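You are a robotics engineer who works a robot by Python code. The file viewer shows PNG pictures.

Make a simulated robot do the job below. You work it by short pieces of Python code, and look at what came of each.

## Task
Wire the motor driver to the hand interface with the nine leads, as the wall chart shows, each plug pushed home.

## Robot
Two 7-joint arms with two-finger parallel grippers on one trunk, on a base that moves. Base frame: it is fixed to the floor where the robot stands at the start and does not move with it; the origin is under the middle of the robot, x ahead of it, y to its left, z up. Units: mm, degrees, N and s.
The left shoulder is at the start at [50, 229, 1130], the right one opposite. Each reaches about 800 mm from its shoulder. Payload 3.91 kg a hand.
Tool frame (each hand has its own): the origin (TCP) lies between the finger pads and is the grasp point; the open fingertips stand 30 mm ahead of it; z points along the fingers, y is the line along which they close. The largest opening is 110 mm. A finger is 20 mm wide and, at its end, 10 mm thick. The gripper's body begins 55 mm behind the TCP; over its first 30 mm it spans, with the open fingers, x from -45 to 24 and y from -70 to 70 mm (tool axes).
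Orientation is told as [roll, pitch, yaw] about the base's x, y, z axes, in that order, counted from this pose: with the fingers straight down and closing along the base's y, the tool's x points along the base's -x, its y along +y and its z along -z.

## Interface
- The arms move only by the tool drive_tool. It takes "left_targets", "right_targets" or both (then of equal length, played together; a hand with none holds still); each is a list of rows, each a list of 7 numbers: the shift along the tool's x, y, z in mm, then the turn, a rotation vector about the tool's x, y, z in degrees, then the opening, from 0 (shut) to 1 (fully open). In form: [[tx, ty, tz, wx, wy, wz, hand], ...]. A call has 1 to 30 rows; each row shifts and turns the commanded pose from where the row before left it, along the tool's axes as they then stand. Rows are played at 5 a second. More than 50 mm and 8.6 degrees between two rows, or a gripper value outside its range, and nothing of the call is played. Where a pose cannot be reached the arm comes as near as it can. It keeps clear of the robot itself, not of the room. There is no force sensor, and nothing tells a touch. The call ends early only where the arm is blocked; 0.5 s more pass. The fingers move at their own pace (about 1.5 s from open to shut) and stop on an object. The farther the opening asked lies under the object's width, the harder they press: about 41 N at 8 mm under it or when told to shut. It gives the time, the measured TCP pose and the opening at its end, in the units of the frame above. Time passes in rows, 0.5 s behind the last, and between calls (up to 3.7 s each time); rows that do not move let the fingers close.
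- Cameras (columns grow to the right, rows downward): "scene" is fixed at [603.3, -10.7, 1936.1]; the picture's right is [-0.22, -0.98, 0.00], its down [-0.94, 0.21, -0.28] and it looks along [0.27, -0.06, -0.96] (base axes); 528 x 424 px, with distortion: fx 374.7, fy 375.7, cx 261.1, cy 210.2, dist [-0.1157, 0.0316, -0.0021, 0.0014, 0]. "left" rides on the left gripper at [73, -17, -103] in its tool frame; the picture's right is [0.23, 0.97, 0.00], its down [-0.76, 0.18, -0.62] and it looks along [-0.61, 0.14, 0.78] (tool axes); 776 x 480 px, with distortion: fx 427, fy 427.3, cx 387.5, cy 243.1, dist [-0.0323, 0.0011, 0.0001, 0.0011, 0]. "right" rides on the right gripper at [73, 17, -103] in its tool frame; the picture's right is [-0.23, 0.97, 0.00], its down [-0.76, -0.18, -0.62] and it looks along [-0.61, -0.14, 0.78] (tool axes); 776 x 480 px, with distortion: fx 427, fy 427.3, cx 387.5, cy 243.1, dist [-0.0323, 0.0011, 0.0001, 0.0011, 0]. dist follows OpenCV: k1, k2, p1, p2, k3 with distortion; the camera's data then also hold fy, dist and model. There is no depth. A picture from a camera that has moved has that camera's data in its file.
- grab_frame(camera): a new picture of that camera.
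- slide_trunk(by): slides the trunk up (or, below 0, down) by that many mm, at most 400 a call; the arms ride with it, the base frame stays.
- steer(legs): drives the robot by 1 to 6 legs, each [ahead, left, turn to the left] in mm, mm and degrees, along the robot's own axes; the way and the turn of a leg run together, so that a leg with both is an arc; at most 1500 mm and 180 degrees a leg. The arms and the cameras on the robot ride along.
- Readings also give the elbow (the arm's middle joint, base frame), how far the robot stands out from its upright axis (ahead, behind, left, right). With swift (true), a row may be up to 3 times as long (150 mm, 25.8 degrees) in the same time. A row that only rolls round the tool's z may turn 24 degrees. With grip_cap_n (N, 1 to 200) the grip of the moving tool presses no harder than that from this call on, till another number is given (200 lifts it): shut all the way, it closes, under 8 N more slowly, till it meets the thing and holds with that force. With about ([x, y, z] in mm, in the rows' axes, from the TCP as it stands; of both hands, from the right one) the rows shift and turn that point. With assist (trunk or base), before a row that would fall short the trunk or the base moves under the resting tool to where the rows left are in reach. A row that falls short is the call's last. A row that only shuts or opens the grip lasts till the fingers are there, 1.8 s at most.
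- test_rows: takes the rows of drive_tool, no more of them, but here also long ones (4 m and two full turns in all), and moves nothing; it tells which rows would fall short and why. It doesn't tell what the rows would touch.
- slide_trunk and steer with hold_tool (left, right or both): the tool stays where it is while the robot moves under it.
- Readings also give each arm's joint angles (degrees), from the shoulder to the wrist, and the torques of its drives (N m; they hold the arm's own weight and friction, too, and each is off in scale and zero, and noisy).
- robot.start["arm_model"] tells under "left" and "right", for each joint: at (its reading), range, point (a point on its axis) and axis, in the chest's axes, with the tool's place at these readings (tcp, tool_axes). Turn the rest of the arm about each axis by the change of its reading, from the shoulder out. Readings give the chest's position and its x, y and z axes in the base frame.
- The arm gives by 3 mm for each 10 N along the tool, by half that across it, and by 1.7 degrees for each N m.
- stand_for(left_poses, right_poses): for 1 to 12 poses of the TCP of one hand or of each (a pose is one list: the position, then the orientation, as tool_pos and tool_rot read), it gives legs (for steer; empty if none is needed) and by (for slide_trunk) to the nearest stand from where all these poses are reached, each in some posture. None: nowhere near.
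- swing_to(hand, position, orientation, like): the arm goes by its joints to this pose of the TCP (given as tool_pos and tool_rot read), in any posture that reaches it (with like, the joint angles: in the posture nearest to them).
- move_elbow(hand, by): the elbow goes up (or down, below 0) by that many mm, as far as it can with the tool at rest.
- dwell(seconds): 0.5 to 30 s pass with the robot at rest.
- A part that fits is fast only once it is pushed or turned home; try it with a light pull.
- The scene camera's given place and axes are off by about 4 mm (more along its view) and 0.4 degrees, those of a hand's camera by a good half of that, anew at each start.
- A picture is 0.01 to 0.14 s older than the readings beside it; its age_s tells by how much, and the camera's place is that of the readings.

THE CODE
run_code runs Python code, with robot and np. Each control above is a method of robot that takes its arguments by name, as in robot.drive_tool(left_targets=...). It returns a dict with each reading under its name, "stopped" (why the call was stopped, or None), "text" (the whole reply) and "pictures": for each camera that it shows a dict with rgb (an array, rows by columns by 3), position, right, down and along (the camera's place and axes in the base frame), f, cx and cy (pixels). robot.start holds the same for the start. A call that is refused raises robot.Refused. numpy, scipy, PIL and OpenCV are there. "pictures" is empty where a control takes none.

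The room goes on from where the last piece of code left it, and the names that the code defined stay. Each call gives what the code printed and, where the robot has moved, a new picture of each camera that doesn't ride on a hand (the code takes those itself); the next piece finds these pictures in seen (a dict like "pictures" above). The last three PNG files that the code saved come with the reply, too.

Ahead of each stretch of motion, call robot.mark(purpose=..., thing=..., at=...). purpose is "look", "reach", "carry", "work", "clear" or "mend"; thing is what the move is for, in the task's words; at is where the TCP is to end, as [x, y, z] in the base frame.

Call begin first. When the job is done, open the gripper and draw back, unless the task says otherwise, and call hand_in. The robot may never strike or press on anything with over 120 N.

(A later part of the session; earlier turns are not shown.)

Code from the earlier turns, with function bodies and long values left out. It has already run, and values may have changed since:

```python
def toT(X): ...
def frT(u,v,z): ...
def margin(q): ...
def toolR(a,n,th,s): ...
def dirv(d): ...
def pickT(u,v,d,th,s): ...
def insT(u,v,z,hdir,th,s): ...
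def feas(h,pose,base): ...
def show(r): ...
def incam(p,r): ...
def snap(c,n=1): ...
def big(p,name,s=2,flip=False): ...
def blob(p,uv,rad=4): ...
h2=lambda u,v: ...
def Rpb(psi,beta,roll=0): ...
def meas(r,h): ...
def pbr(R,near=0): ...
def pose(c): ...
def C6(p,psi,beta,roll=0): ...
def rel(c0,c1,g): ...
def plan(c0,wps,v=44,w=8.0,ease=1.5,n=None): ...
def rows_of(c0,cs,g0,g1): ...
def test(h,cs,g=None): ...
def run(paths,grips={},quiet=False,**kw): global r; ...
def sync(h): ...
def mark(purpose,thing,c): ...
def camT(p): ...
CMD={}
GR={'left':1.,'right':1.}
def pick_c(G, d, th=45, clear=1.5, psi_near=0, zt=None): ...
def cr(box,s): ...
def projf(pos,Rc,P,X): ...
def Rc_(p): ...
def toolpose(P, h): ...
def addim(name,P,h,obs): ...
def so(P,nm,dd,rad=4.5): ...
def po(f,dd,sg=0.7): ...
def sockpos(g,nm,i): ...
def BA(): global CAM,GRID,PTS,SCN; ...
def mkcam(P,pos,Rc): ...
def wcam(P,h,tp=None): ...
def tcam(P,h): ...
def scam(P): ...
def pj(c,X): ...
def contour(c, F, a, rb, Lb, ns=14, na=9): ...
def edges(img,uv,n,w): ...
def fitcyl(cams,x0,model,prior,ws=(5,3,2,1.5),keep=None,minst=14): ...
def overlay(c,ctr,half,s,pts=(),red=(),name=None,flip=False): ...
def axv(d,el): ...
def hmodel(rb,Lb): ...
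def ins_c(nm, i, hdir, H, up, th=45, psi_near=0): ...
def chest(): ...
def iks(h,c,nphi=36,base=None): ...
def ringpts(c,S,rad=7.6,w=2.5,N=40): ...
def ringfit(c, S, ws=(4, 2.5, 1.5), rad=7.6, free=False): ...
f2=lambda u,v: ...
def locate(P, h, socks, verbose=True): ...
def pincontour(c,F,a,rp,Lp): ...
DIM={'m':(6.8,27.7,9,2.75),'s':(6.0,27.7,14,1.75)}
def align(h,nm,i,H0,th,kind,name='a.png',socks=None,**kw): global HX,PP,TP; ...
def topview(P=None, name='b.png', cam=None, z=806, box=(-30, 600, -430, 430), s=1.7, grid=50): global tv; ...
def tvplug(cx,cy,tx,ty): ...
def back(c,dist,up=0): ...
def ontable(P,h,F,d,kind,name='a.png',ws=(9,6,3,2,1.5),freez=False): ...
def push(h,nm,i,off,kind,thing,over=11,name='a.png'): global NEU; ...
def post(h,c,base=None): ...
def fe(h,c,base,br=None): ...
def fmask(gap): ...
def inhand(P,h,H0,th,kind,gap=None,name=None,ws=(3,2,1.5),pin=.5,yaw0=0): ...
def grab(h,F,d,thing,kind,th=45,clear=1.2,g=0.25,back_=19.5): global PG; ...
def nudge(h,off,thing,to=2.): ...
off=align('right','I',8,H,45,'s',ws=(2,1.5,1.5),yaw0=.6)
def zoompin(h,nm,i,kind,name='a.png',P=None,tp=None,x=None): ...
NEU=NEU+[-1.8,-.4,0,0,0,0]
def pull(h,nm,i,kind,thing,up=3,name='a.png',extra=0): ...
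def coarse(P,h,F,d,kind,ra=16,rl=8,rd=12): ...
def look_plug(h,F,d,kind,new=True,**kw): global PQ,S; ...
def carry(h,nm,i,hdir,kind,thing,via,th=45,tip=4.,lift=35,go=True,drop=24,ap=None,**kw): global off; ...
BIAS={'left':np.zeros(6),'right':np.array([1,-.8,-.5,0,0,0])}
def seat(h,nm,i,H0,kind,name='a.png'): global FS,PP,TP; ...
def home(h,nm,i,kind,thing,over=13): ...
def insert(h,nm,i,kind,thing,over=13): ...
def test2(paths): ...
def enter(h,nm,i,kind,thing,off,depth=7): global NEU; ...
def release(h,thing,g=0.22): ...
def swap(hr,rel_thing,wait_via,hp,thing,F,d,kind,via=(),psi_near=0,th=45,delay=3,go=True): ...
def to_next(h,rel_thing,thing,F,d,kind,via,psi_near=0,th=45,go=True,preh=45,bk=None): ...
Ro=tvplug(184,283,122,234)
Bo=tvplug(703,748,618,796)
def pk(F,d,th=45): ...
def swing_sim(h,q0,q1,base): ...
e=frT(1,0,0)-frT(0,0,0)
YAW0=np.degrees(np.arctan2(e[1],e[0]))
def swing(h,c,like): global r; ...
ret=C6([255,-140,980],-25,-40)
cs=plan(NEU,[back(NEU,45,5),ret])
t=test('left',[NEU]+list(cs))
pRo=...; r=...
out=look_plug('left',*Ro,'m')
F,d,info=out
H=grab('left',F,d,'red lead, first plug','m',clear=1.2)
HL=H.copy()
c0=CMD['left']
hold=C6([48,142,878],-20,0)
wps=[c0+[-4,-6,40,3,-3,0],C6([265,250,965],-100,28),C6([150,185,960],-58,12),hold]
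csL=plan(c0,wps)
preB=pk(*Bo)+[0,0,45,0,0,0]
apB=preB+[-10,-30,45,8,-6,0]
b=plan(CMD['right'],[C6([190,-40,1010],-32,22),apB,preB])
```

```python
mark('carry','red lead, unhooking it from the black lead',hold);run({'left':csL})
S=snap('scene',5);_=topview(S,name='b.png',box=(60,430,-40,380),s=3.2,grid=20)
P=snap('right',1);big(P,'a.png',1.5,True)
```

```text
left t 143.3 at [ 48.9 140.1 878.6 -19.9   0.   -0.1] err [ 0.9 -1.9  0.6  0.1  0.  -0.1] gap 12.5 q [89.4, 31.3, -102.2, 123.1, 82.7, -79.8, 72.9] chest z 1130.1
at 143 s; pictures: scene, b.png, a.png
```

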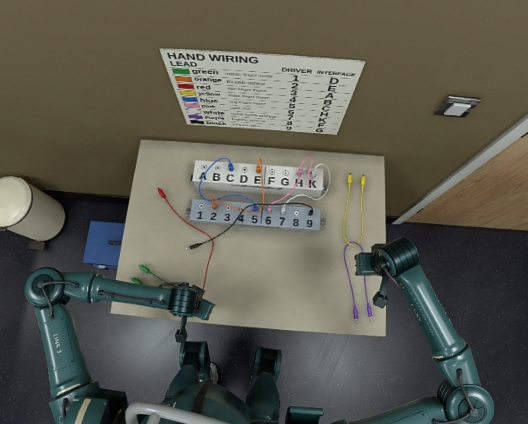

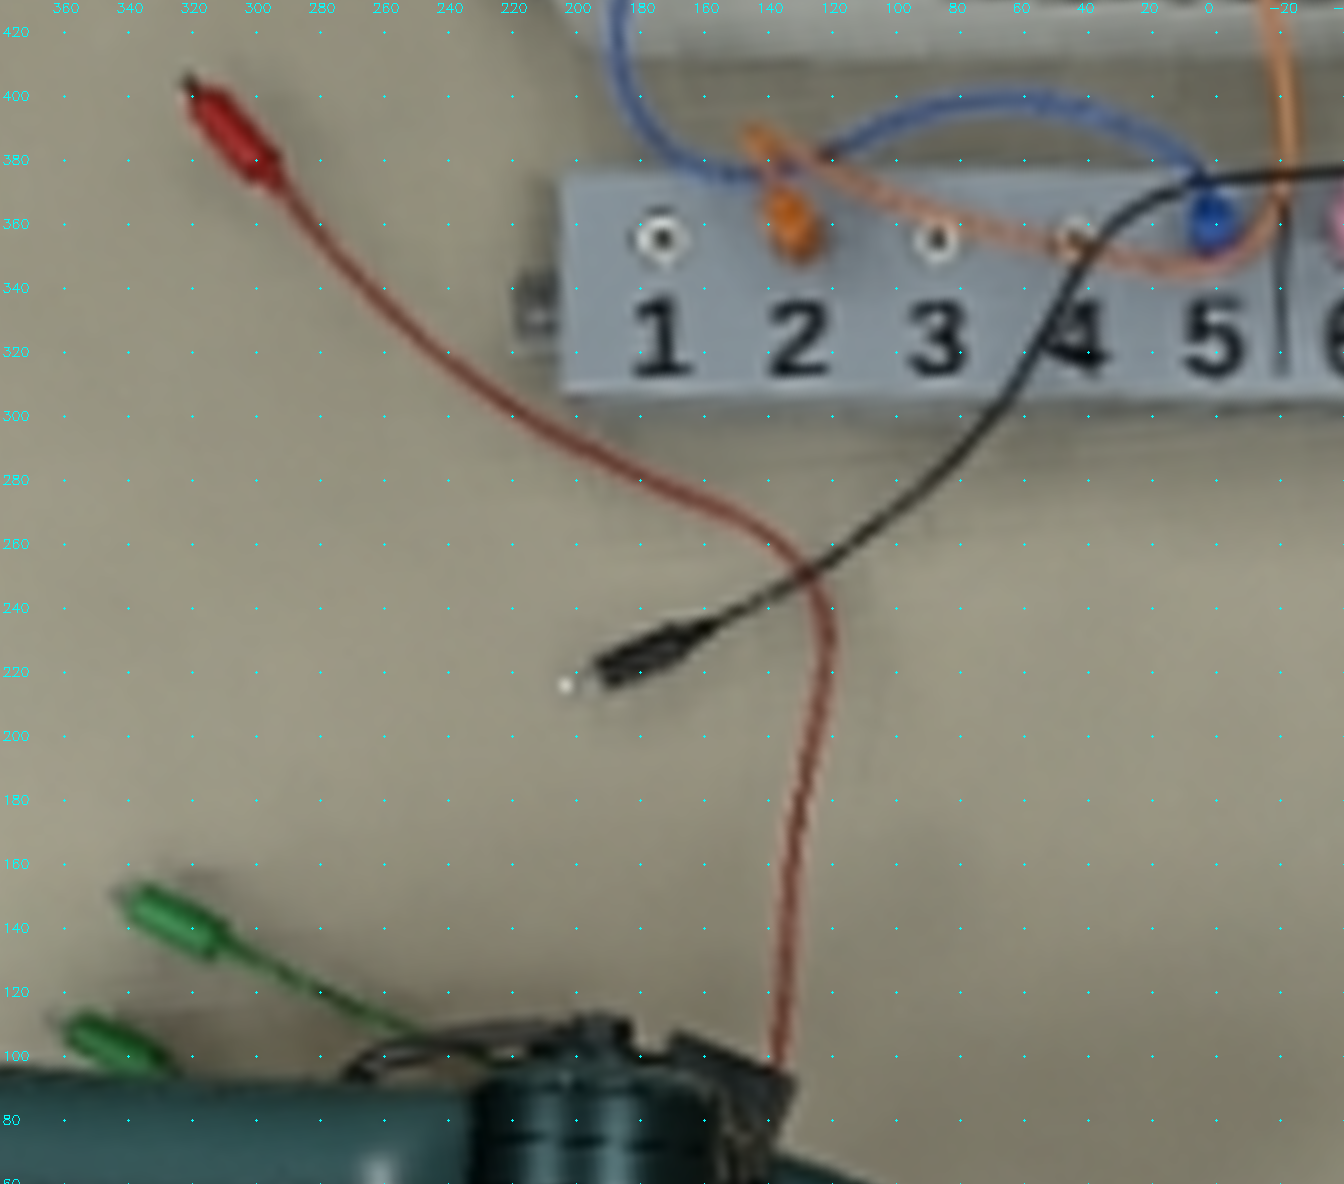

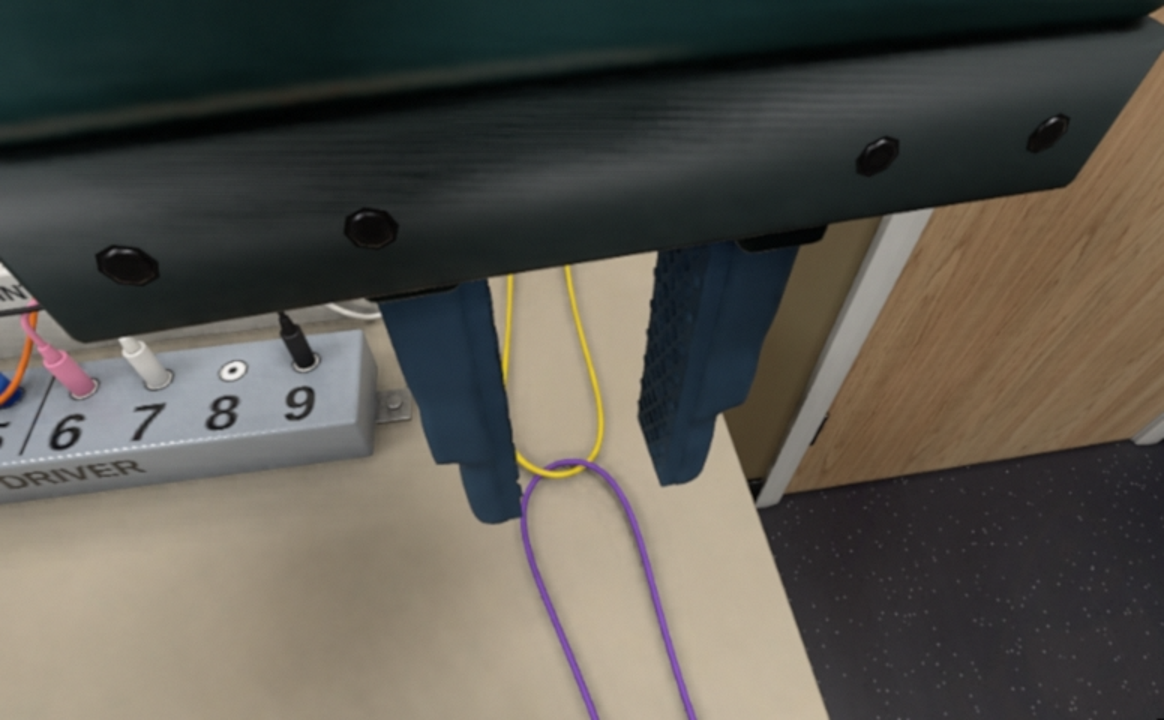

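```python
Bo=tvplug(642,657,562,687);pB=pk(*Bo);print(pB)
preB=pB+[0,0,45,0,0,0];apB=preB+[-8,-28,42,8,-6,0]
b=plan(CMD['right'],[C6([200,-40,1020],-36,22),apB,preB])
t=test('right',list(b)+[pB])
if 'every row' in t['text']:
    mark('reach','black lead, second plug',pB);run({'right':b})
    out=look_plug('right',*Bo,'s')
```

```text
F [219.77 192.48 806.  ] d 110.55604521958347
[231.58 160.98 829.78 -69.44  45.     0.  ]
test right 15 every row is in reach
right t 146.6 at [231.3 161.5 874.4 -69.5  45.1  -0.1] err [-0.2  0.5 -0.4 -0.1  0.1 -0.1] gap 30.0 q [83.7, 3.6, -104.9, 52.4, -38.8, 59.2, -81.6] chest z 1128.4
on table [219.99 192.15 114.13] {'n': 42, 'med': 0.19, 'out': 2} free z [219.45 192.83 114.13 802.96] {'n': 42, 'med': 0.05, 'out': 1}
at 147 s; pictures: scene, b.png, a.png
```

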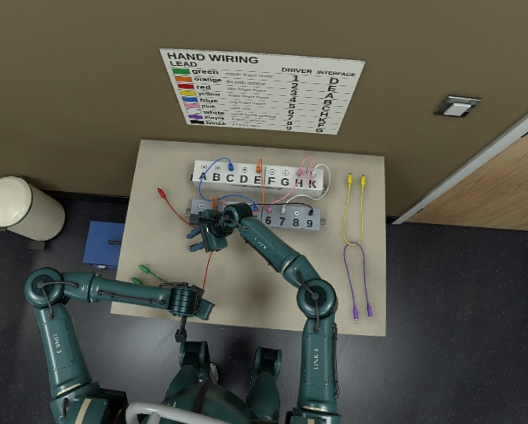

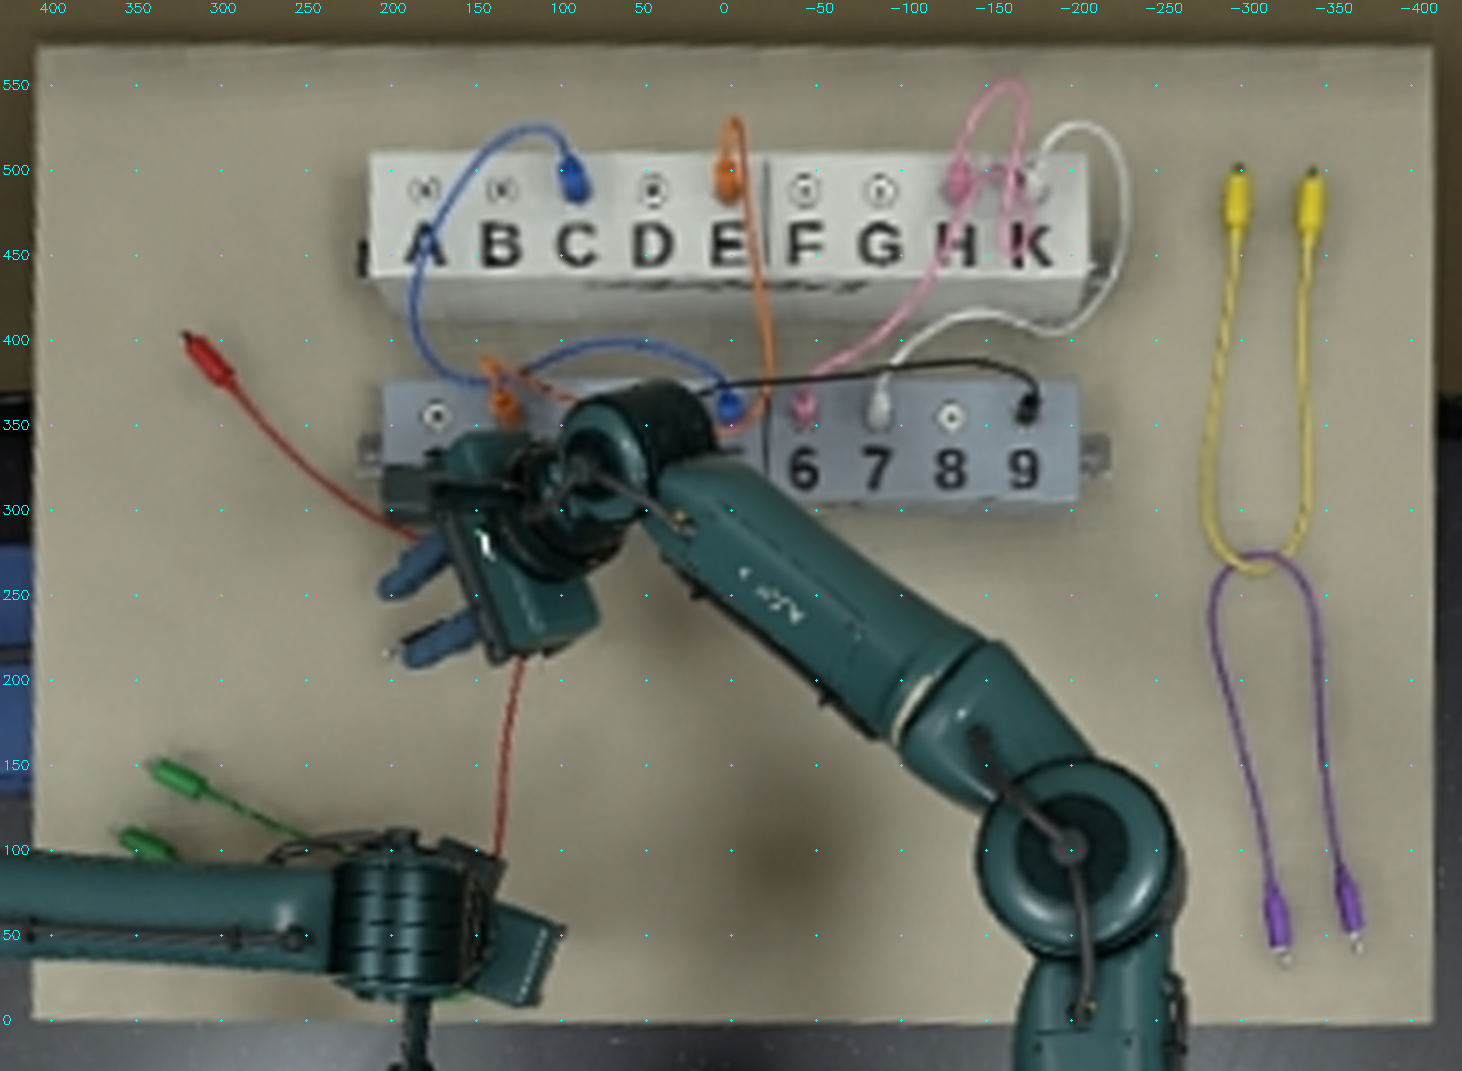

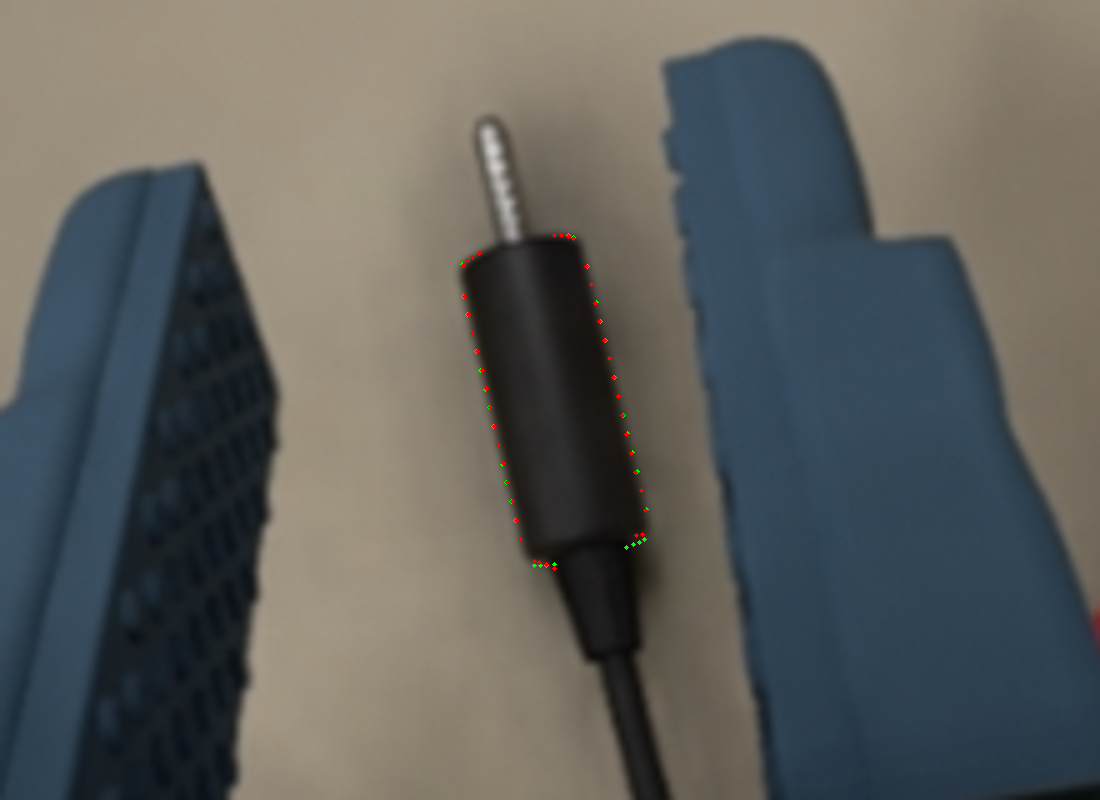

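```python
F,d,info=out
H=grab('right',F,d,'black lead, second plug','s',clear=1.0,g=.23)
via=[C6([255,90,930],-45,18),C6([340,-30,1000],-8,-25)]
carry('right','I',6,195,'s','black lead to interface socket G',via,go=False,drop=36)
```

```text
right t 148.3 at [233.4 162.6 829.2 -66.   45.2  -0.1] err [-0.3  1.1 -0.1 -0.1  0.2 -0.1] gap 10.3 q [77.5, -1.4, -104.1, 40.6, -39.5, 64.1, -90.7] chest z 1128.4
H0 [ 7.32  0.   39.89] a,n 33.381839241784334 -23.032997055244362
in hand [ 7.86 -0.21 40.44 45.   -0.13] shift [ 0.77 -0.21 -0.13] free depth [ 2.46 -0.77 -0.38 -4.03] n 21 med 0.21
test right 20 every row is in reach
at 148 s; pictures: scene, b.png
```

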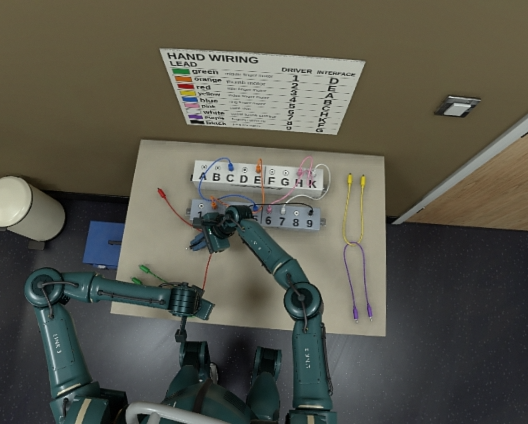

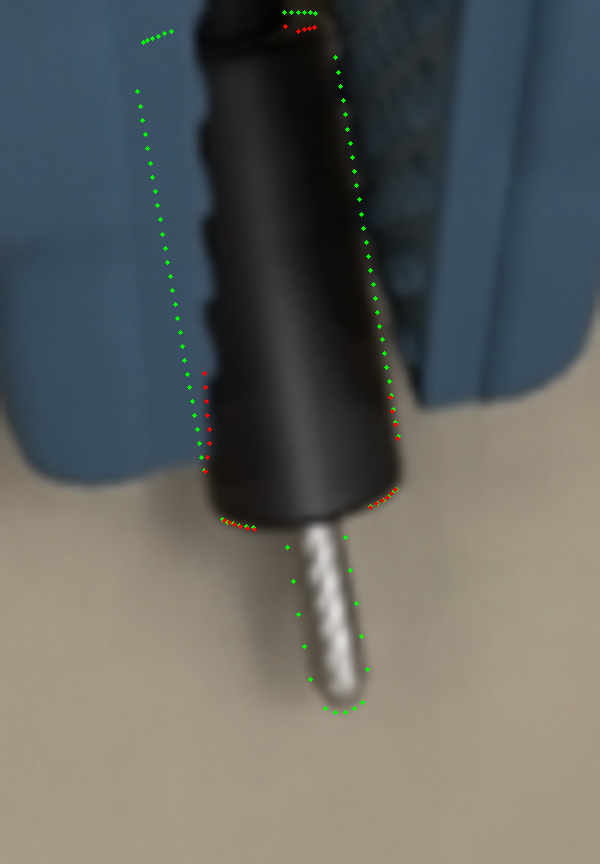

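```python
carry('right','I',6,195,'s','black lead to interface socket G',via,drop=36)
```

```text
test right 20 every row is in reach
right t 152.8 at [439.  -88.8 925.6  14.9 -45.1   0.1] err [ 0.8  2.1 -1.9 -0.1 -0.1  0.1] gap 10.3 q [97.3, 20.8, -121.2, 59.4, -94.8, 28.4, -143.9] chest z 1129.6
rings [(('I', 3), 0.15), (('I', 5), 0.15), (('I', 6), 0.17)] corr [-0.26 -0.3   0.02 -0.04  0.01  0.01] sd [0.24 0.07 0.13] res 0.06
in hand [ 7.82 -0.06 40.39 45.   -0.16] shift [-0.07  0.16 -0.16] free depth [ 0.8  -0.14 -0.14 -2.09] n 39 med 0.21
tip-socket [0.89 1.97 2.73] face height 16.93 axis [ 0. -0. -1.] tool-cmd [ 0.46  1.84 -1.37] [ 0.02 -0.08 -0.  ] torq [16.11, -1.4, 5.06, -2.96, -0.12, -0.59, -0.02]
at 153 s; pictures: scene, a.png, b.png
```

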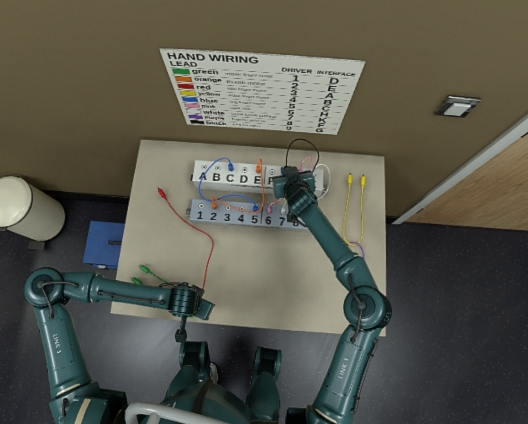

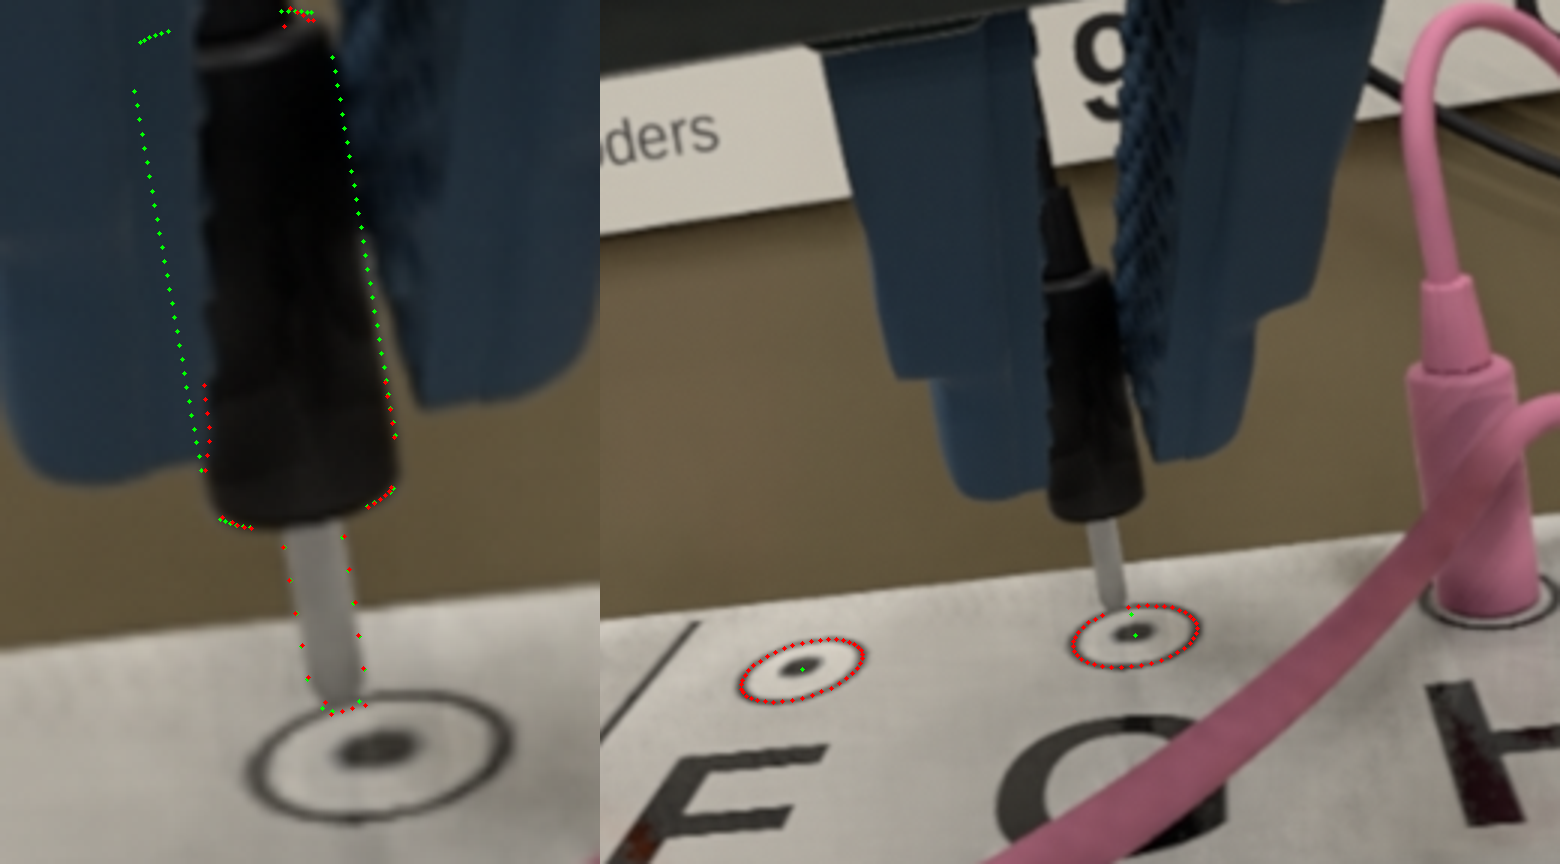

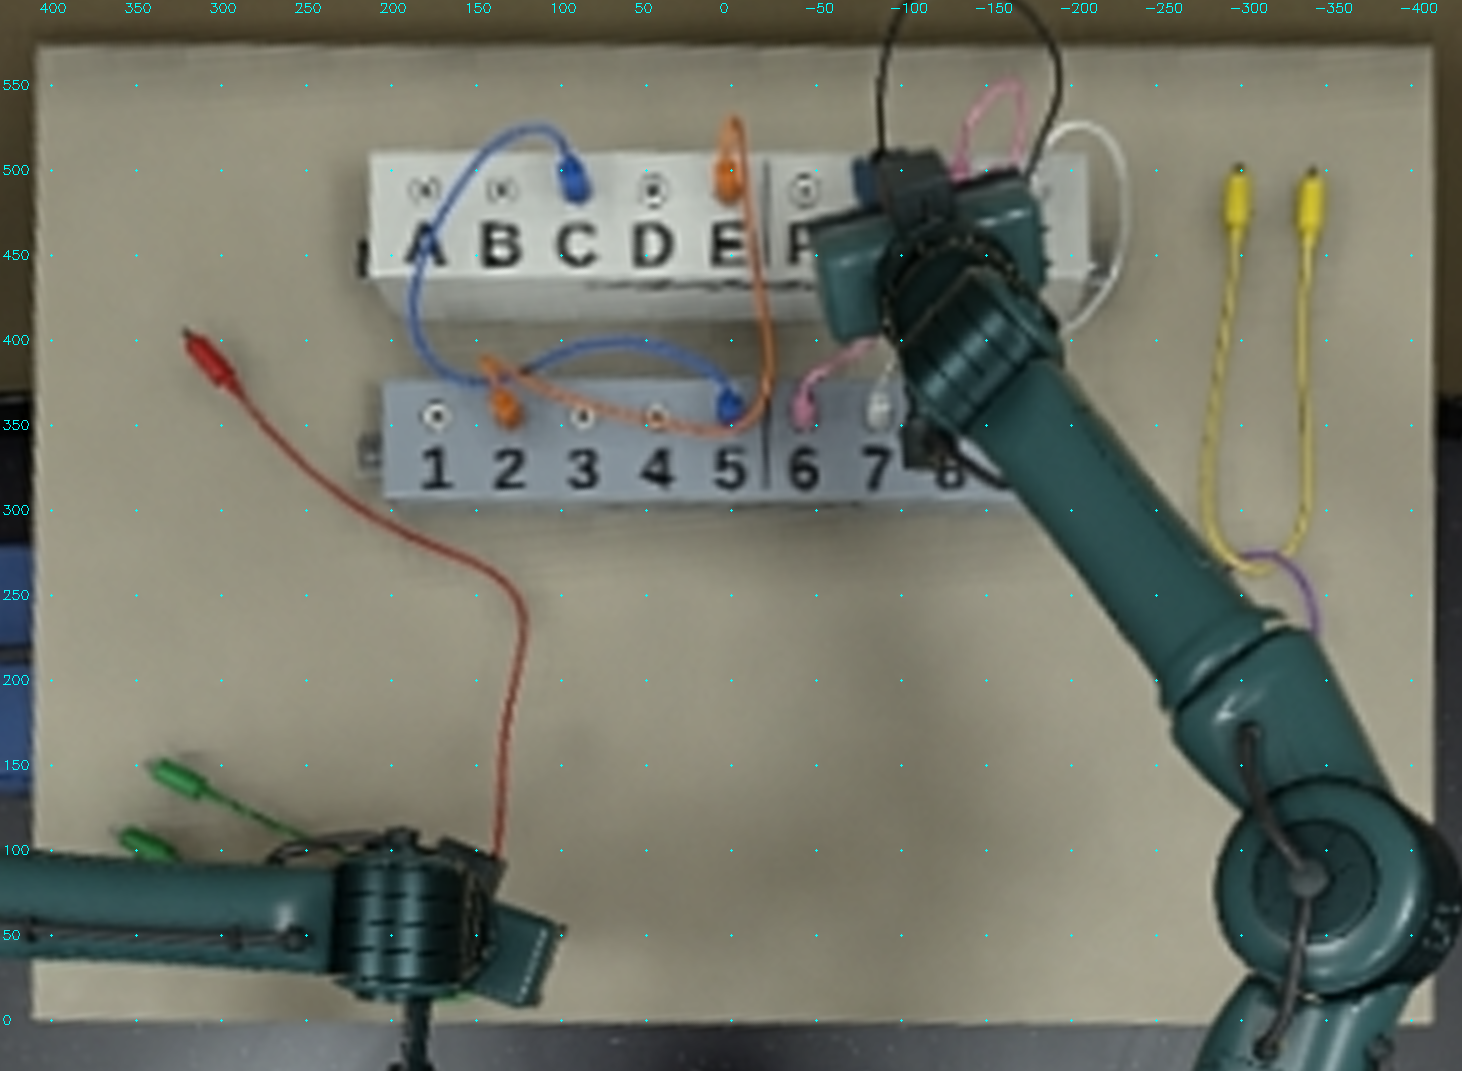

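```python
nudge('right',off,'black lead to interface socket G',to=1.8)
off=align('right','I',6,H,45,'s',ws=(2,1.5,1.2))
```

```text
right t 153.2 at [438.  -91.6 925.7  14.8 -45.   -0.1] err [ 0.7  1.3 -0.9 -0.2 -0.  -0.1] gap 10.3 q [97.3, 21.1, -121.3, 59.7, -95.1, 28.2, -143.7] chest z 1129.6
rings [(('I', 3), 0.15), (('I', 5), 0.15), (('I', 6), 0.18)] corr [-0.53  0.43  0.3  -0.03  0.01  0.04] sd [0.25 0.07 0.13] res 0.04
in hand [ 7.82 -0.06 40.4  45.   -0.32] shift [-0.06  0.15 -0.32] free depth [ 0.85 -0.17 -0.14 -2.25] n 38 med 0.23
tip-socket [ 0.08 -0.12  1.26] face height 15.46 axis [ 0.   -0.01 -1.  ] tool-cmd [ 0.55  1.82 -1.88] [-0.06 -0.02 -0.02] torq [16.73, -0.78, 4.91, -2.4, -0.12, -0.68, -0.06]
at 153 s; pictures: scene, a.png
```

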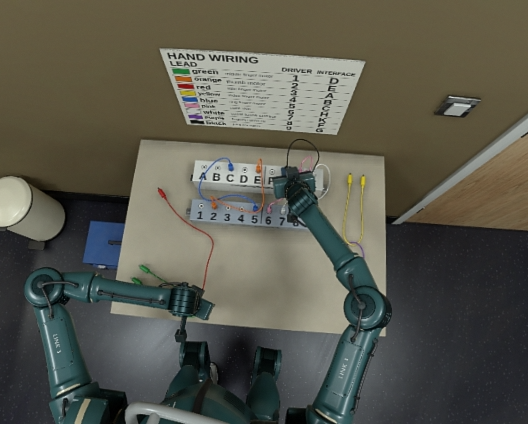

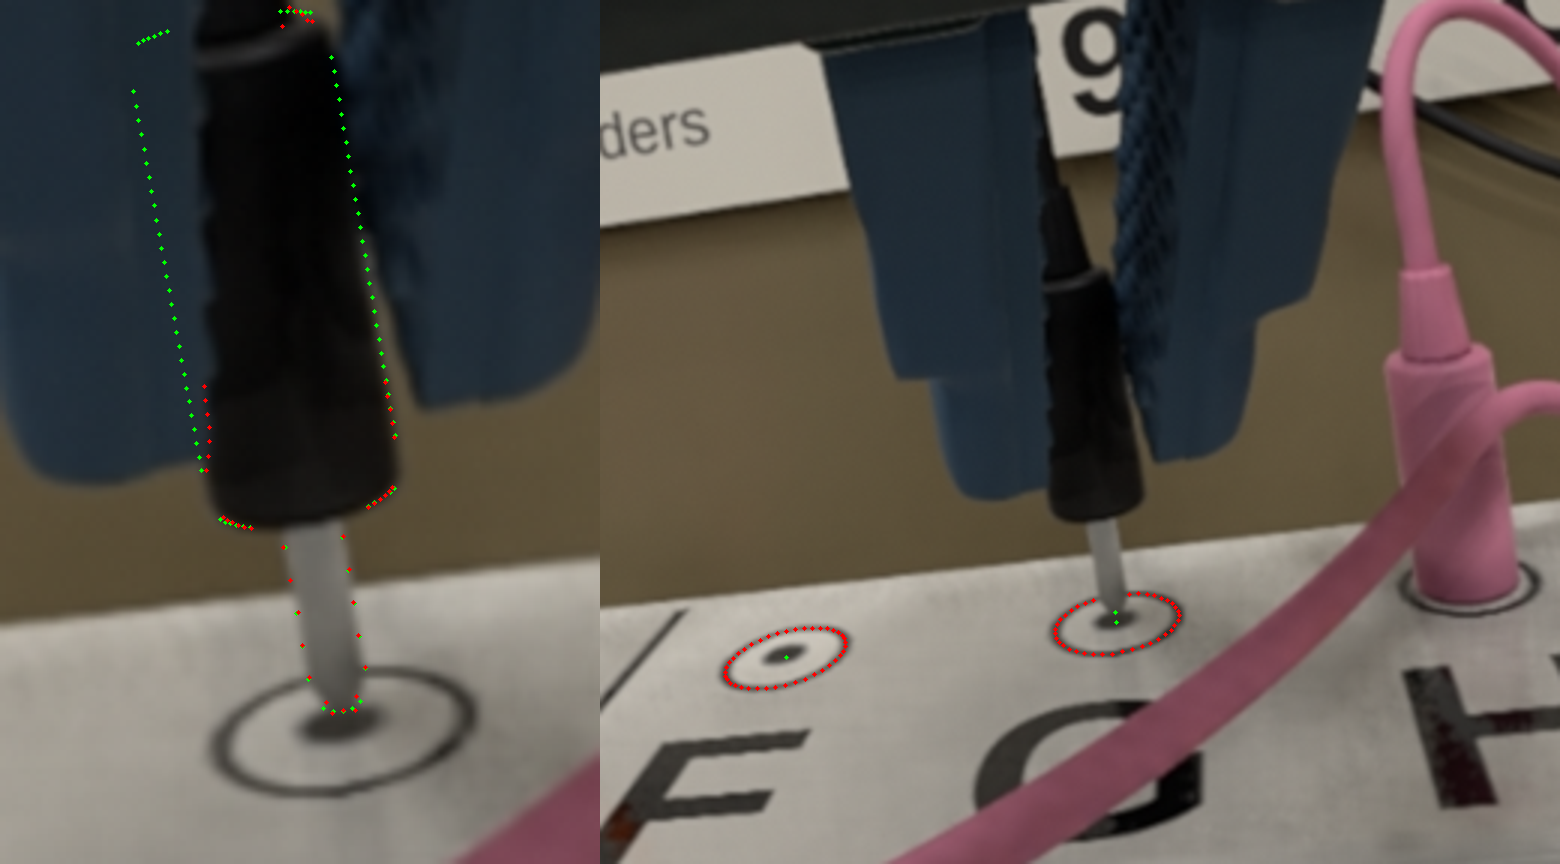

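```python
off=off+0.25*dirv(CMD['right'][3])+np.r_[0,-.2,0]
print(insert('right','I',6,'s','black plug in interface socket G'))
```

```text
right t 154.4 at [438.  -93.1 919.4  15.  -45.2  -0. ] err [ 0.7 -0.5  1.1  0.  -0.2 -0. ] gap 10.3 q [96.5, 20.8, -121.4, 59.0, -95.5, 27.6, -143.6] chest z 1129.7
rings [(('I', 3), 0.16), (('I', 5), 0.15)] corr [-0.33  1.69 -0.58 -0.01  0.01  0.  ] sd [0.31 0.12 0.16] res 0.04
face-socket (if no slip) [1.06 0.3  9.9 ] tool-cmd [1.44 1.76 0.73] torq [14.17, -1.57, 3.91, -2.13, -0.1, -0.39, 0.01]
pin at surface [1.11 0.26 0.35]
depth 4.303530202481465
right t 155.7 at [439.  -91.4 908.4  14.9 -46.2   0. ] err [ 1.8  1.2 10.3 -0.1 -1.2  0. ] gap 10.3 q [95.2, 20.5, -122.0, 58.6, -97.9, 25.6, -141.3] chest z 1130.8
rings [(('I', 3), 0.2), (('I', 5), 0.15)] corr [-0.76  0.74 -0.25 -0.02  0.01  0.05] sd [0.34 0.13 0.15] res 0.04
face-socket (if no slip) [ 1.22  0.39 -0.29] tool-cmd [ 1.04  1.72 10.35] torq [6.38, -1.61, 0.04, 0.52, 0.36, 0.79, 0.03]
right t 156.6 at [439.4 -91.5 908.1  15.  -45.    0. ] err [ 2.1  1.1 -6.   0.   0.   0. ] gap 10.3 q [95.5, 20.6, -121.4, 58.6, -96.3, 27.0, -143.1] chest z 1130.7
rings [(('I', 3), 0.2), (('I', 5), 0.15)] corr [-0.48  0.39  0.64 -0.01  0.    0.07] sd [0.33 0.12 0.15] res 0.05
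face-socket (if no slip) [ 1.43  0.47 -0.36] tool-cmd [ 1.92  1.95 -5.25] torq [18.67, -1.36, 5.99, -2.64, -0.07, -0.55, -0.03]
True
at 157 s; pictures: scene, a.png, c.png, b.png
```

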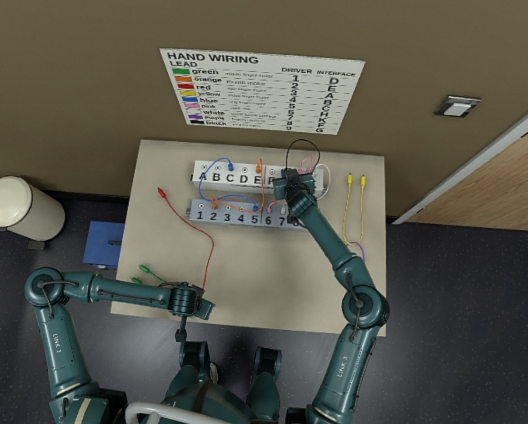

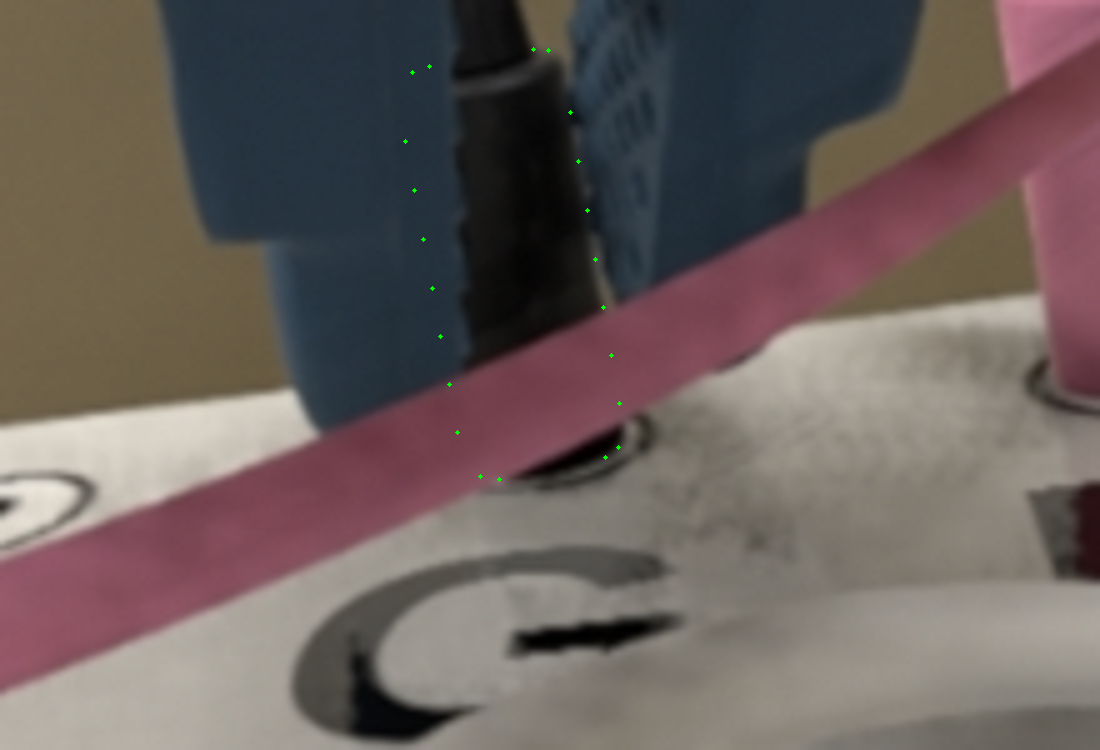

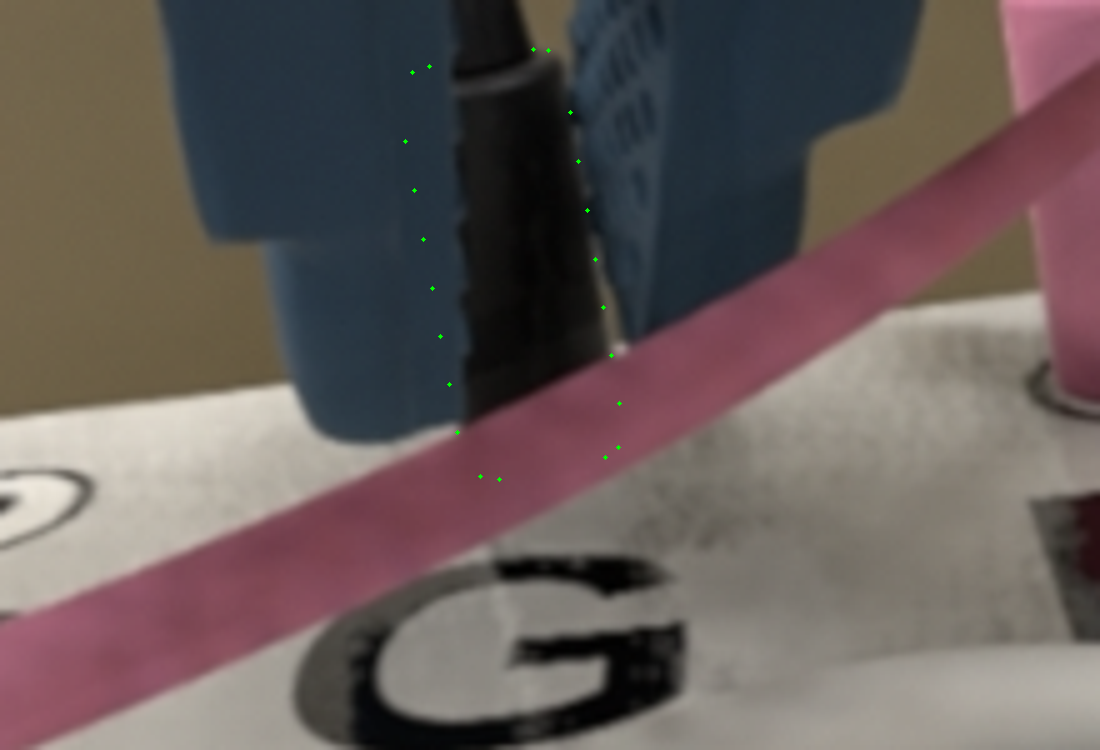

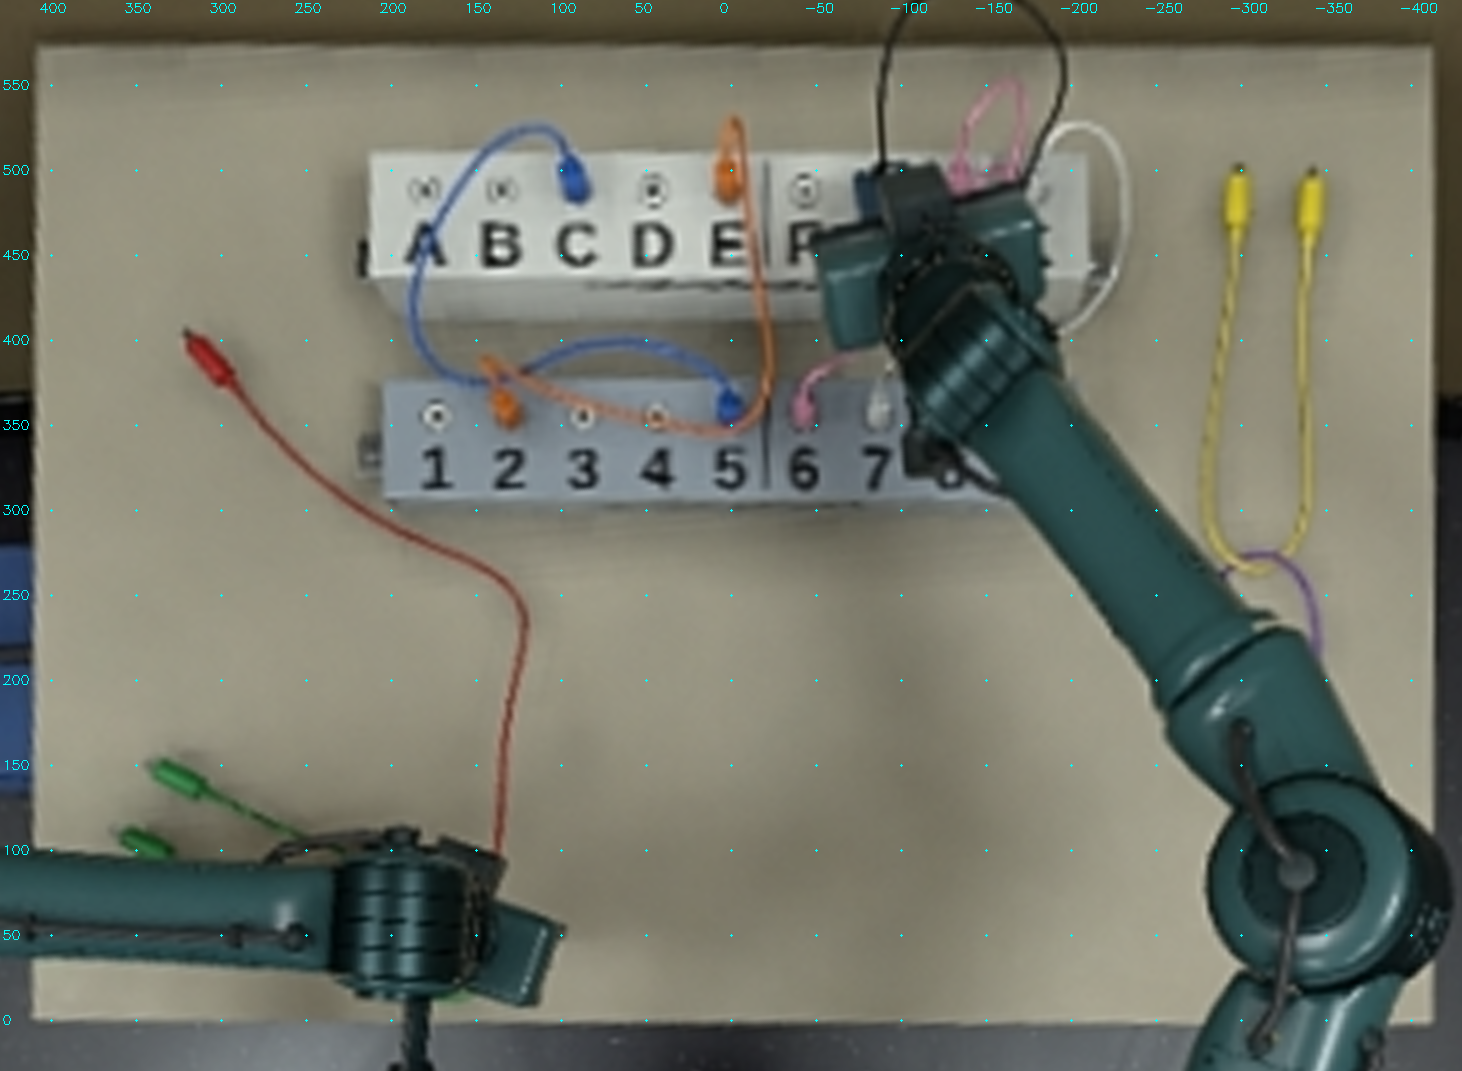

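```python
_=topview(S,name='b.png')
U1=tvplug(1277,922,1284,962);U2=tvplug(1350,908,1357,949)
for n,x in dict(U1=U1,U2=U2).items():
    for th in(45,52): print(n,th,post('right',pk(*x,th)))
pU=pk(*U1);preU=pU+[0,0,45,0,0,0];apU=preU+[14,10,40,0,-9,0]
a=plan(NEU,[back(NEU,45,5),C6([300,-170,1010],14,-18),apU,preU]);print(len(a))
test('right',[NEU]+list(a)+[pU])
hov=ins_c('D',2,175,HL,DIM['m'][2]+4)+BIAS['left'];print(hov)
b=list(plan(CMD['left'],[C6([190,115,900],-10,-32),hov+[-30,2,7,0,0,0]],ease=1.2))+[hov+[-16,1,3,0,0,0],hov+[-5,0,.6,0,0,0],hov]
print(len(b));test2({'right':list(a),'left':[CMD['left']]*2+b})
```

```text
F [  43.86 -323.59  806.  ] d -170.07375449334828
F [  52.08 -366.47  806.  ] d -170.3112134396332
U1 45  + - [74, 54, -97, 81, -83, 112, -162] [89, 51, -120, 81, -72, 102, -164]
          - - [74, 54, -97, 81, 97, -112, 18] [89, 51, -120, 81, 108, -102, 16]
U1 52  + - [69, 59, -88, 88, -88, 110, -160] [94, 55, -123, 88, -74, 96, -163]
          - - [69, 59, -88, 88, 92, -110, 20] [94, 55, -123, 88, 106, -96, 17]
U2 45  + - [71, 56, -92, 74, -89, 115, -171] [86, 54, -116, 74, -77, 106, -172]
          - - [71, 56, -92, 74, 91, -115, 9] [90, 52, -123, 74, 107, -103, 7]
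U2 52  + - [72, 61, -92, 81, -89, 109, -168] [90, 58, -119, 81, -78, 99, -170]
          - - [72, 61, -92, 81, 91, -109, 12] [90, 58, -119, 81, 102, -99, 10]
15
test right 17 every row is in reach
[323.59  84.66 889.85  -5.   -45.     0.  ]
11
test both 15 every row is in reach
at 157 s; pictures: scene, b.png
```

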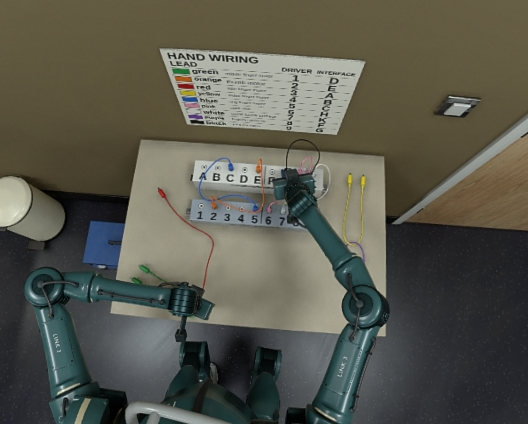

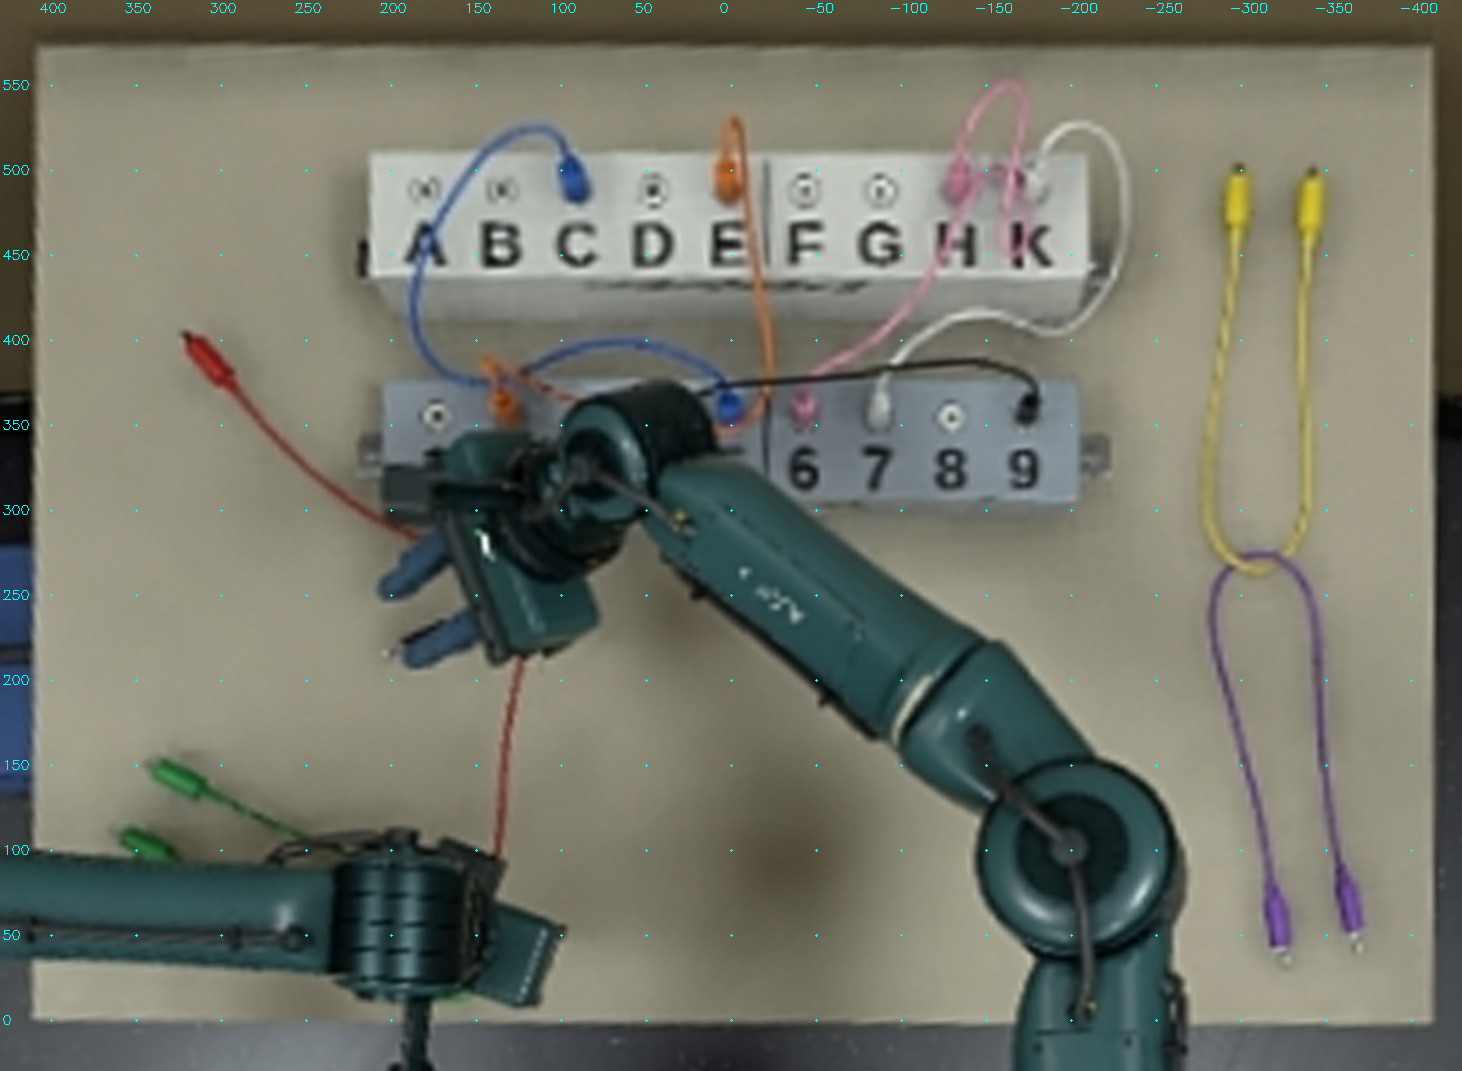

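```python
Y1=tvplug(1237,198,1240,165);Y2=tvplug(1311,203,1314,168)
pY=pk(*Y1);print(pY);print(post('right',pY));print(post('right',pY+[0,0,52,0,0,0]))
retR=C6([335,-150,1015],14,-35);print(post('right',retR))
bs=(-284.6,64.2,1130,-.6)
def qsel(h,c,br,q3):
    q,el=iks(h,c,144);m=np.where(np.sign(q[:,5])==br)[0];return q[m[np.argmin(abs(q[m,2]-q3)+100*(q[m,1]<-23))]]
q0=qsel('right',retR,1,-115);q1=qsel('right',pY+[0,0,52,0,0,0],-1,-100);print(q0,q1)
swing_sim('right',q0,q1,bs)
```

```text
F [ 497.47 -298.91  806.  ] d -5.1944289077347605
F [ 494.54 -342.37  806.  ] d -4.899092453787721
[ 463.97 -295.87  829.78  174.81   45.      0.  ]
 + [65, 23, -54, 29, -130, 37, 10] [74, 26, -91, 29, -103, 29, 17] [81, 24, -118, 29, -79, 23, 18]
          - [65, 23, -54, 29, 50, -37, -170] [74, 26, -91, 29, 77, -29, -163] [81, 24, -118, 29, 101, -23, -162]
 + [67, 27, -53, 39, -133, 45, 14] [79, 31, -92, 39, -107, 35, 24] [88, 28, -120, 39, -85, 27, 25]
          - [67, 27, -53, 39, 47, -45, -166] [79, 31, -92, 39, 73, -35, -156] [88, 28, -120, 39, 95, -27, -155]
 + [73, 40, -57, 88, -120, 79, -153] [96, 44, -91, 88, -105, 63, -146] [114, 41, -118, 88, -92, 49, -144]
          - [73, 40, -57, 88, 60, -79, 27] [96, 44, -91, 88, 75, -63, 34] [114, 41, -118, 88, 88, -49, 36]
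[ 111.57   41.82 -114.54   88.44  -93.63   50.89 -144.01] [  82.03   30.41 -100.21   39.31   78.95  -32.67 -155.29]
0.0 [ 332. -153. 1015.] z axis [ 0.56  0.14 -0.82] low [ 349. -149.  990.] far 354.0
0.1 [ 339. -116. 1013.] z axis [ 0.5   0.37 -0.78] low [ 354. -105.  989.] far 361.0
0.2 [ 356.  -90. 1025.] z axis [ 0.51  0.56 -0.66] low [ 371.  -73. 1006.] far 371.0
0.3 [ 383.  -81. 1045.] z axis [ 0.58  0.65 -0.49] low [ 325. -142. 1007.] far 400.0
0.4 [ 417.  -91. 1062.] z axis [ 0.69  0.65 -0.33] low [ 347. -127. 1014.] far 437.0
0.5 [ 452. -121. 1069.] z axis [ 0.81  0.55 -0.21] low [ 409. -183. 1004.] far 476.0
0.6 [ 480. -164. 1060.] z axis [ 0.91  0.38 -0.17] low [ 419. -195.  988.] far 507.0
0.7 [ 497. -213. 1033.] z axis [ 0.96  0.19 -0.23] low [ 423. -210.  966.] far 526.0
0.8 [ 499. -256.  989.] z axis [ 0.93  0.02 -0.36] low [ 420. -221.  939.] far 527.0
0.9 [ 486. -287.  936.] z axis [ 0.84 -0.07 -0.53] low [ 411. -226.  912.] far 511.0
1.0 [ 461. -300.  882.] z axis [ 0.7  -0.07 -0.71] low [ 482. -302.  861.] far 482.0
at 157 s; pictures: none, as the robot has not moved
```

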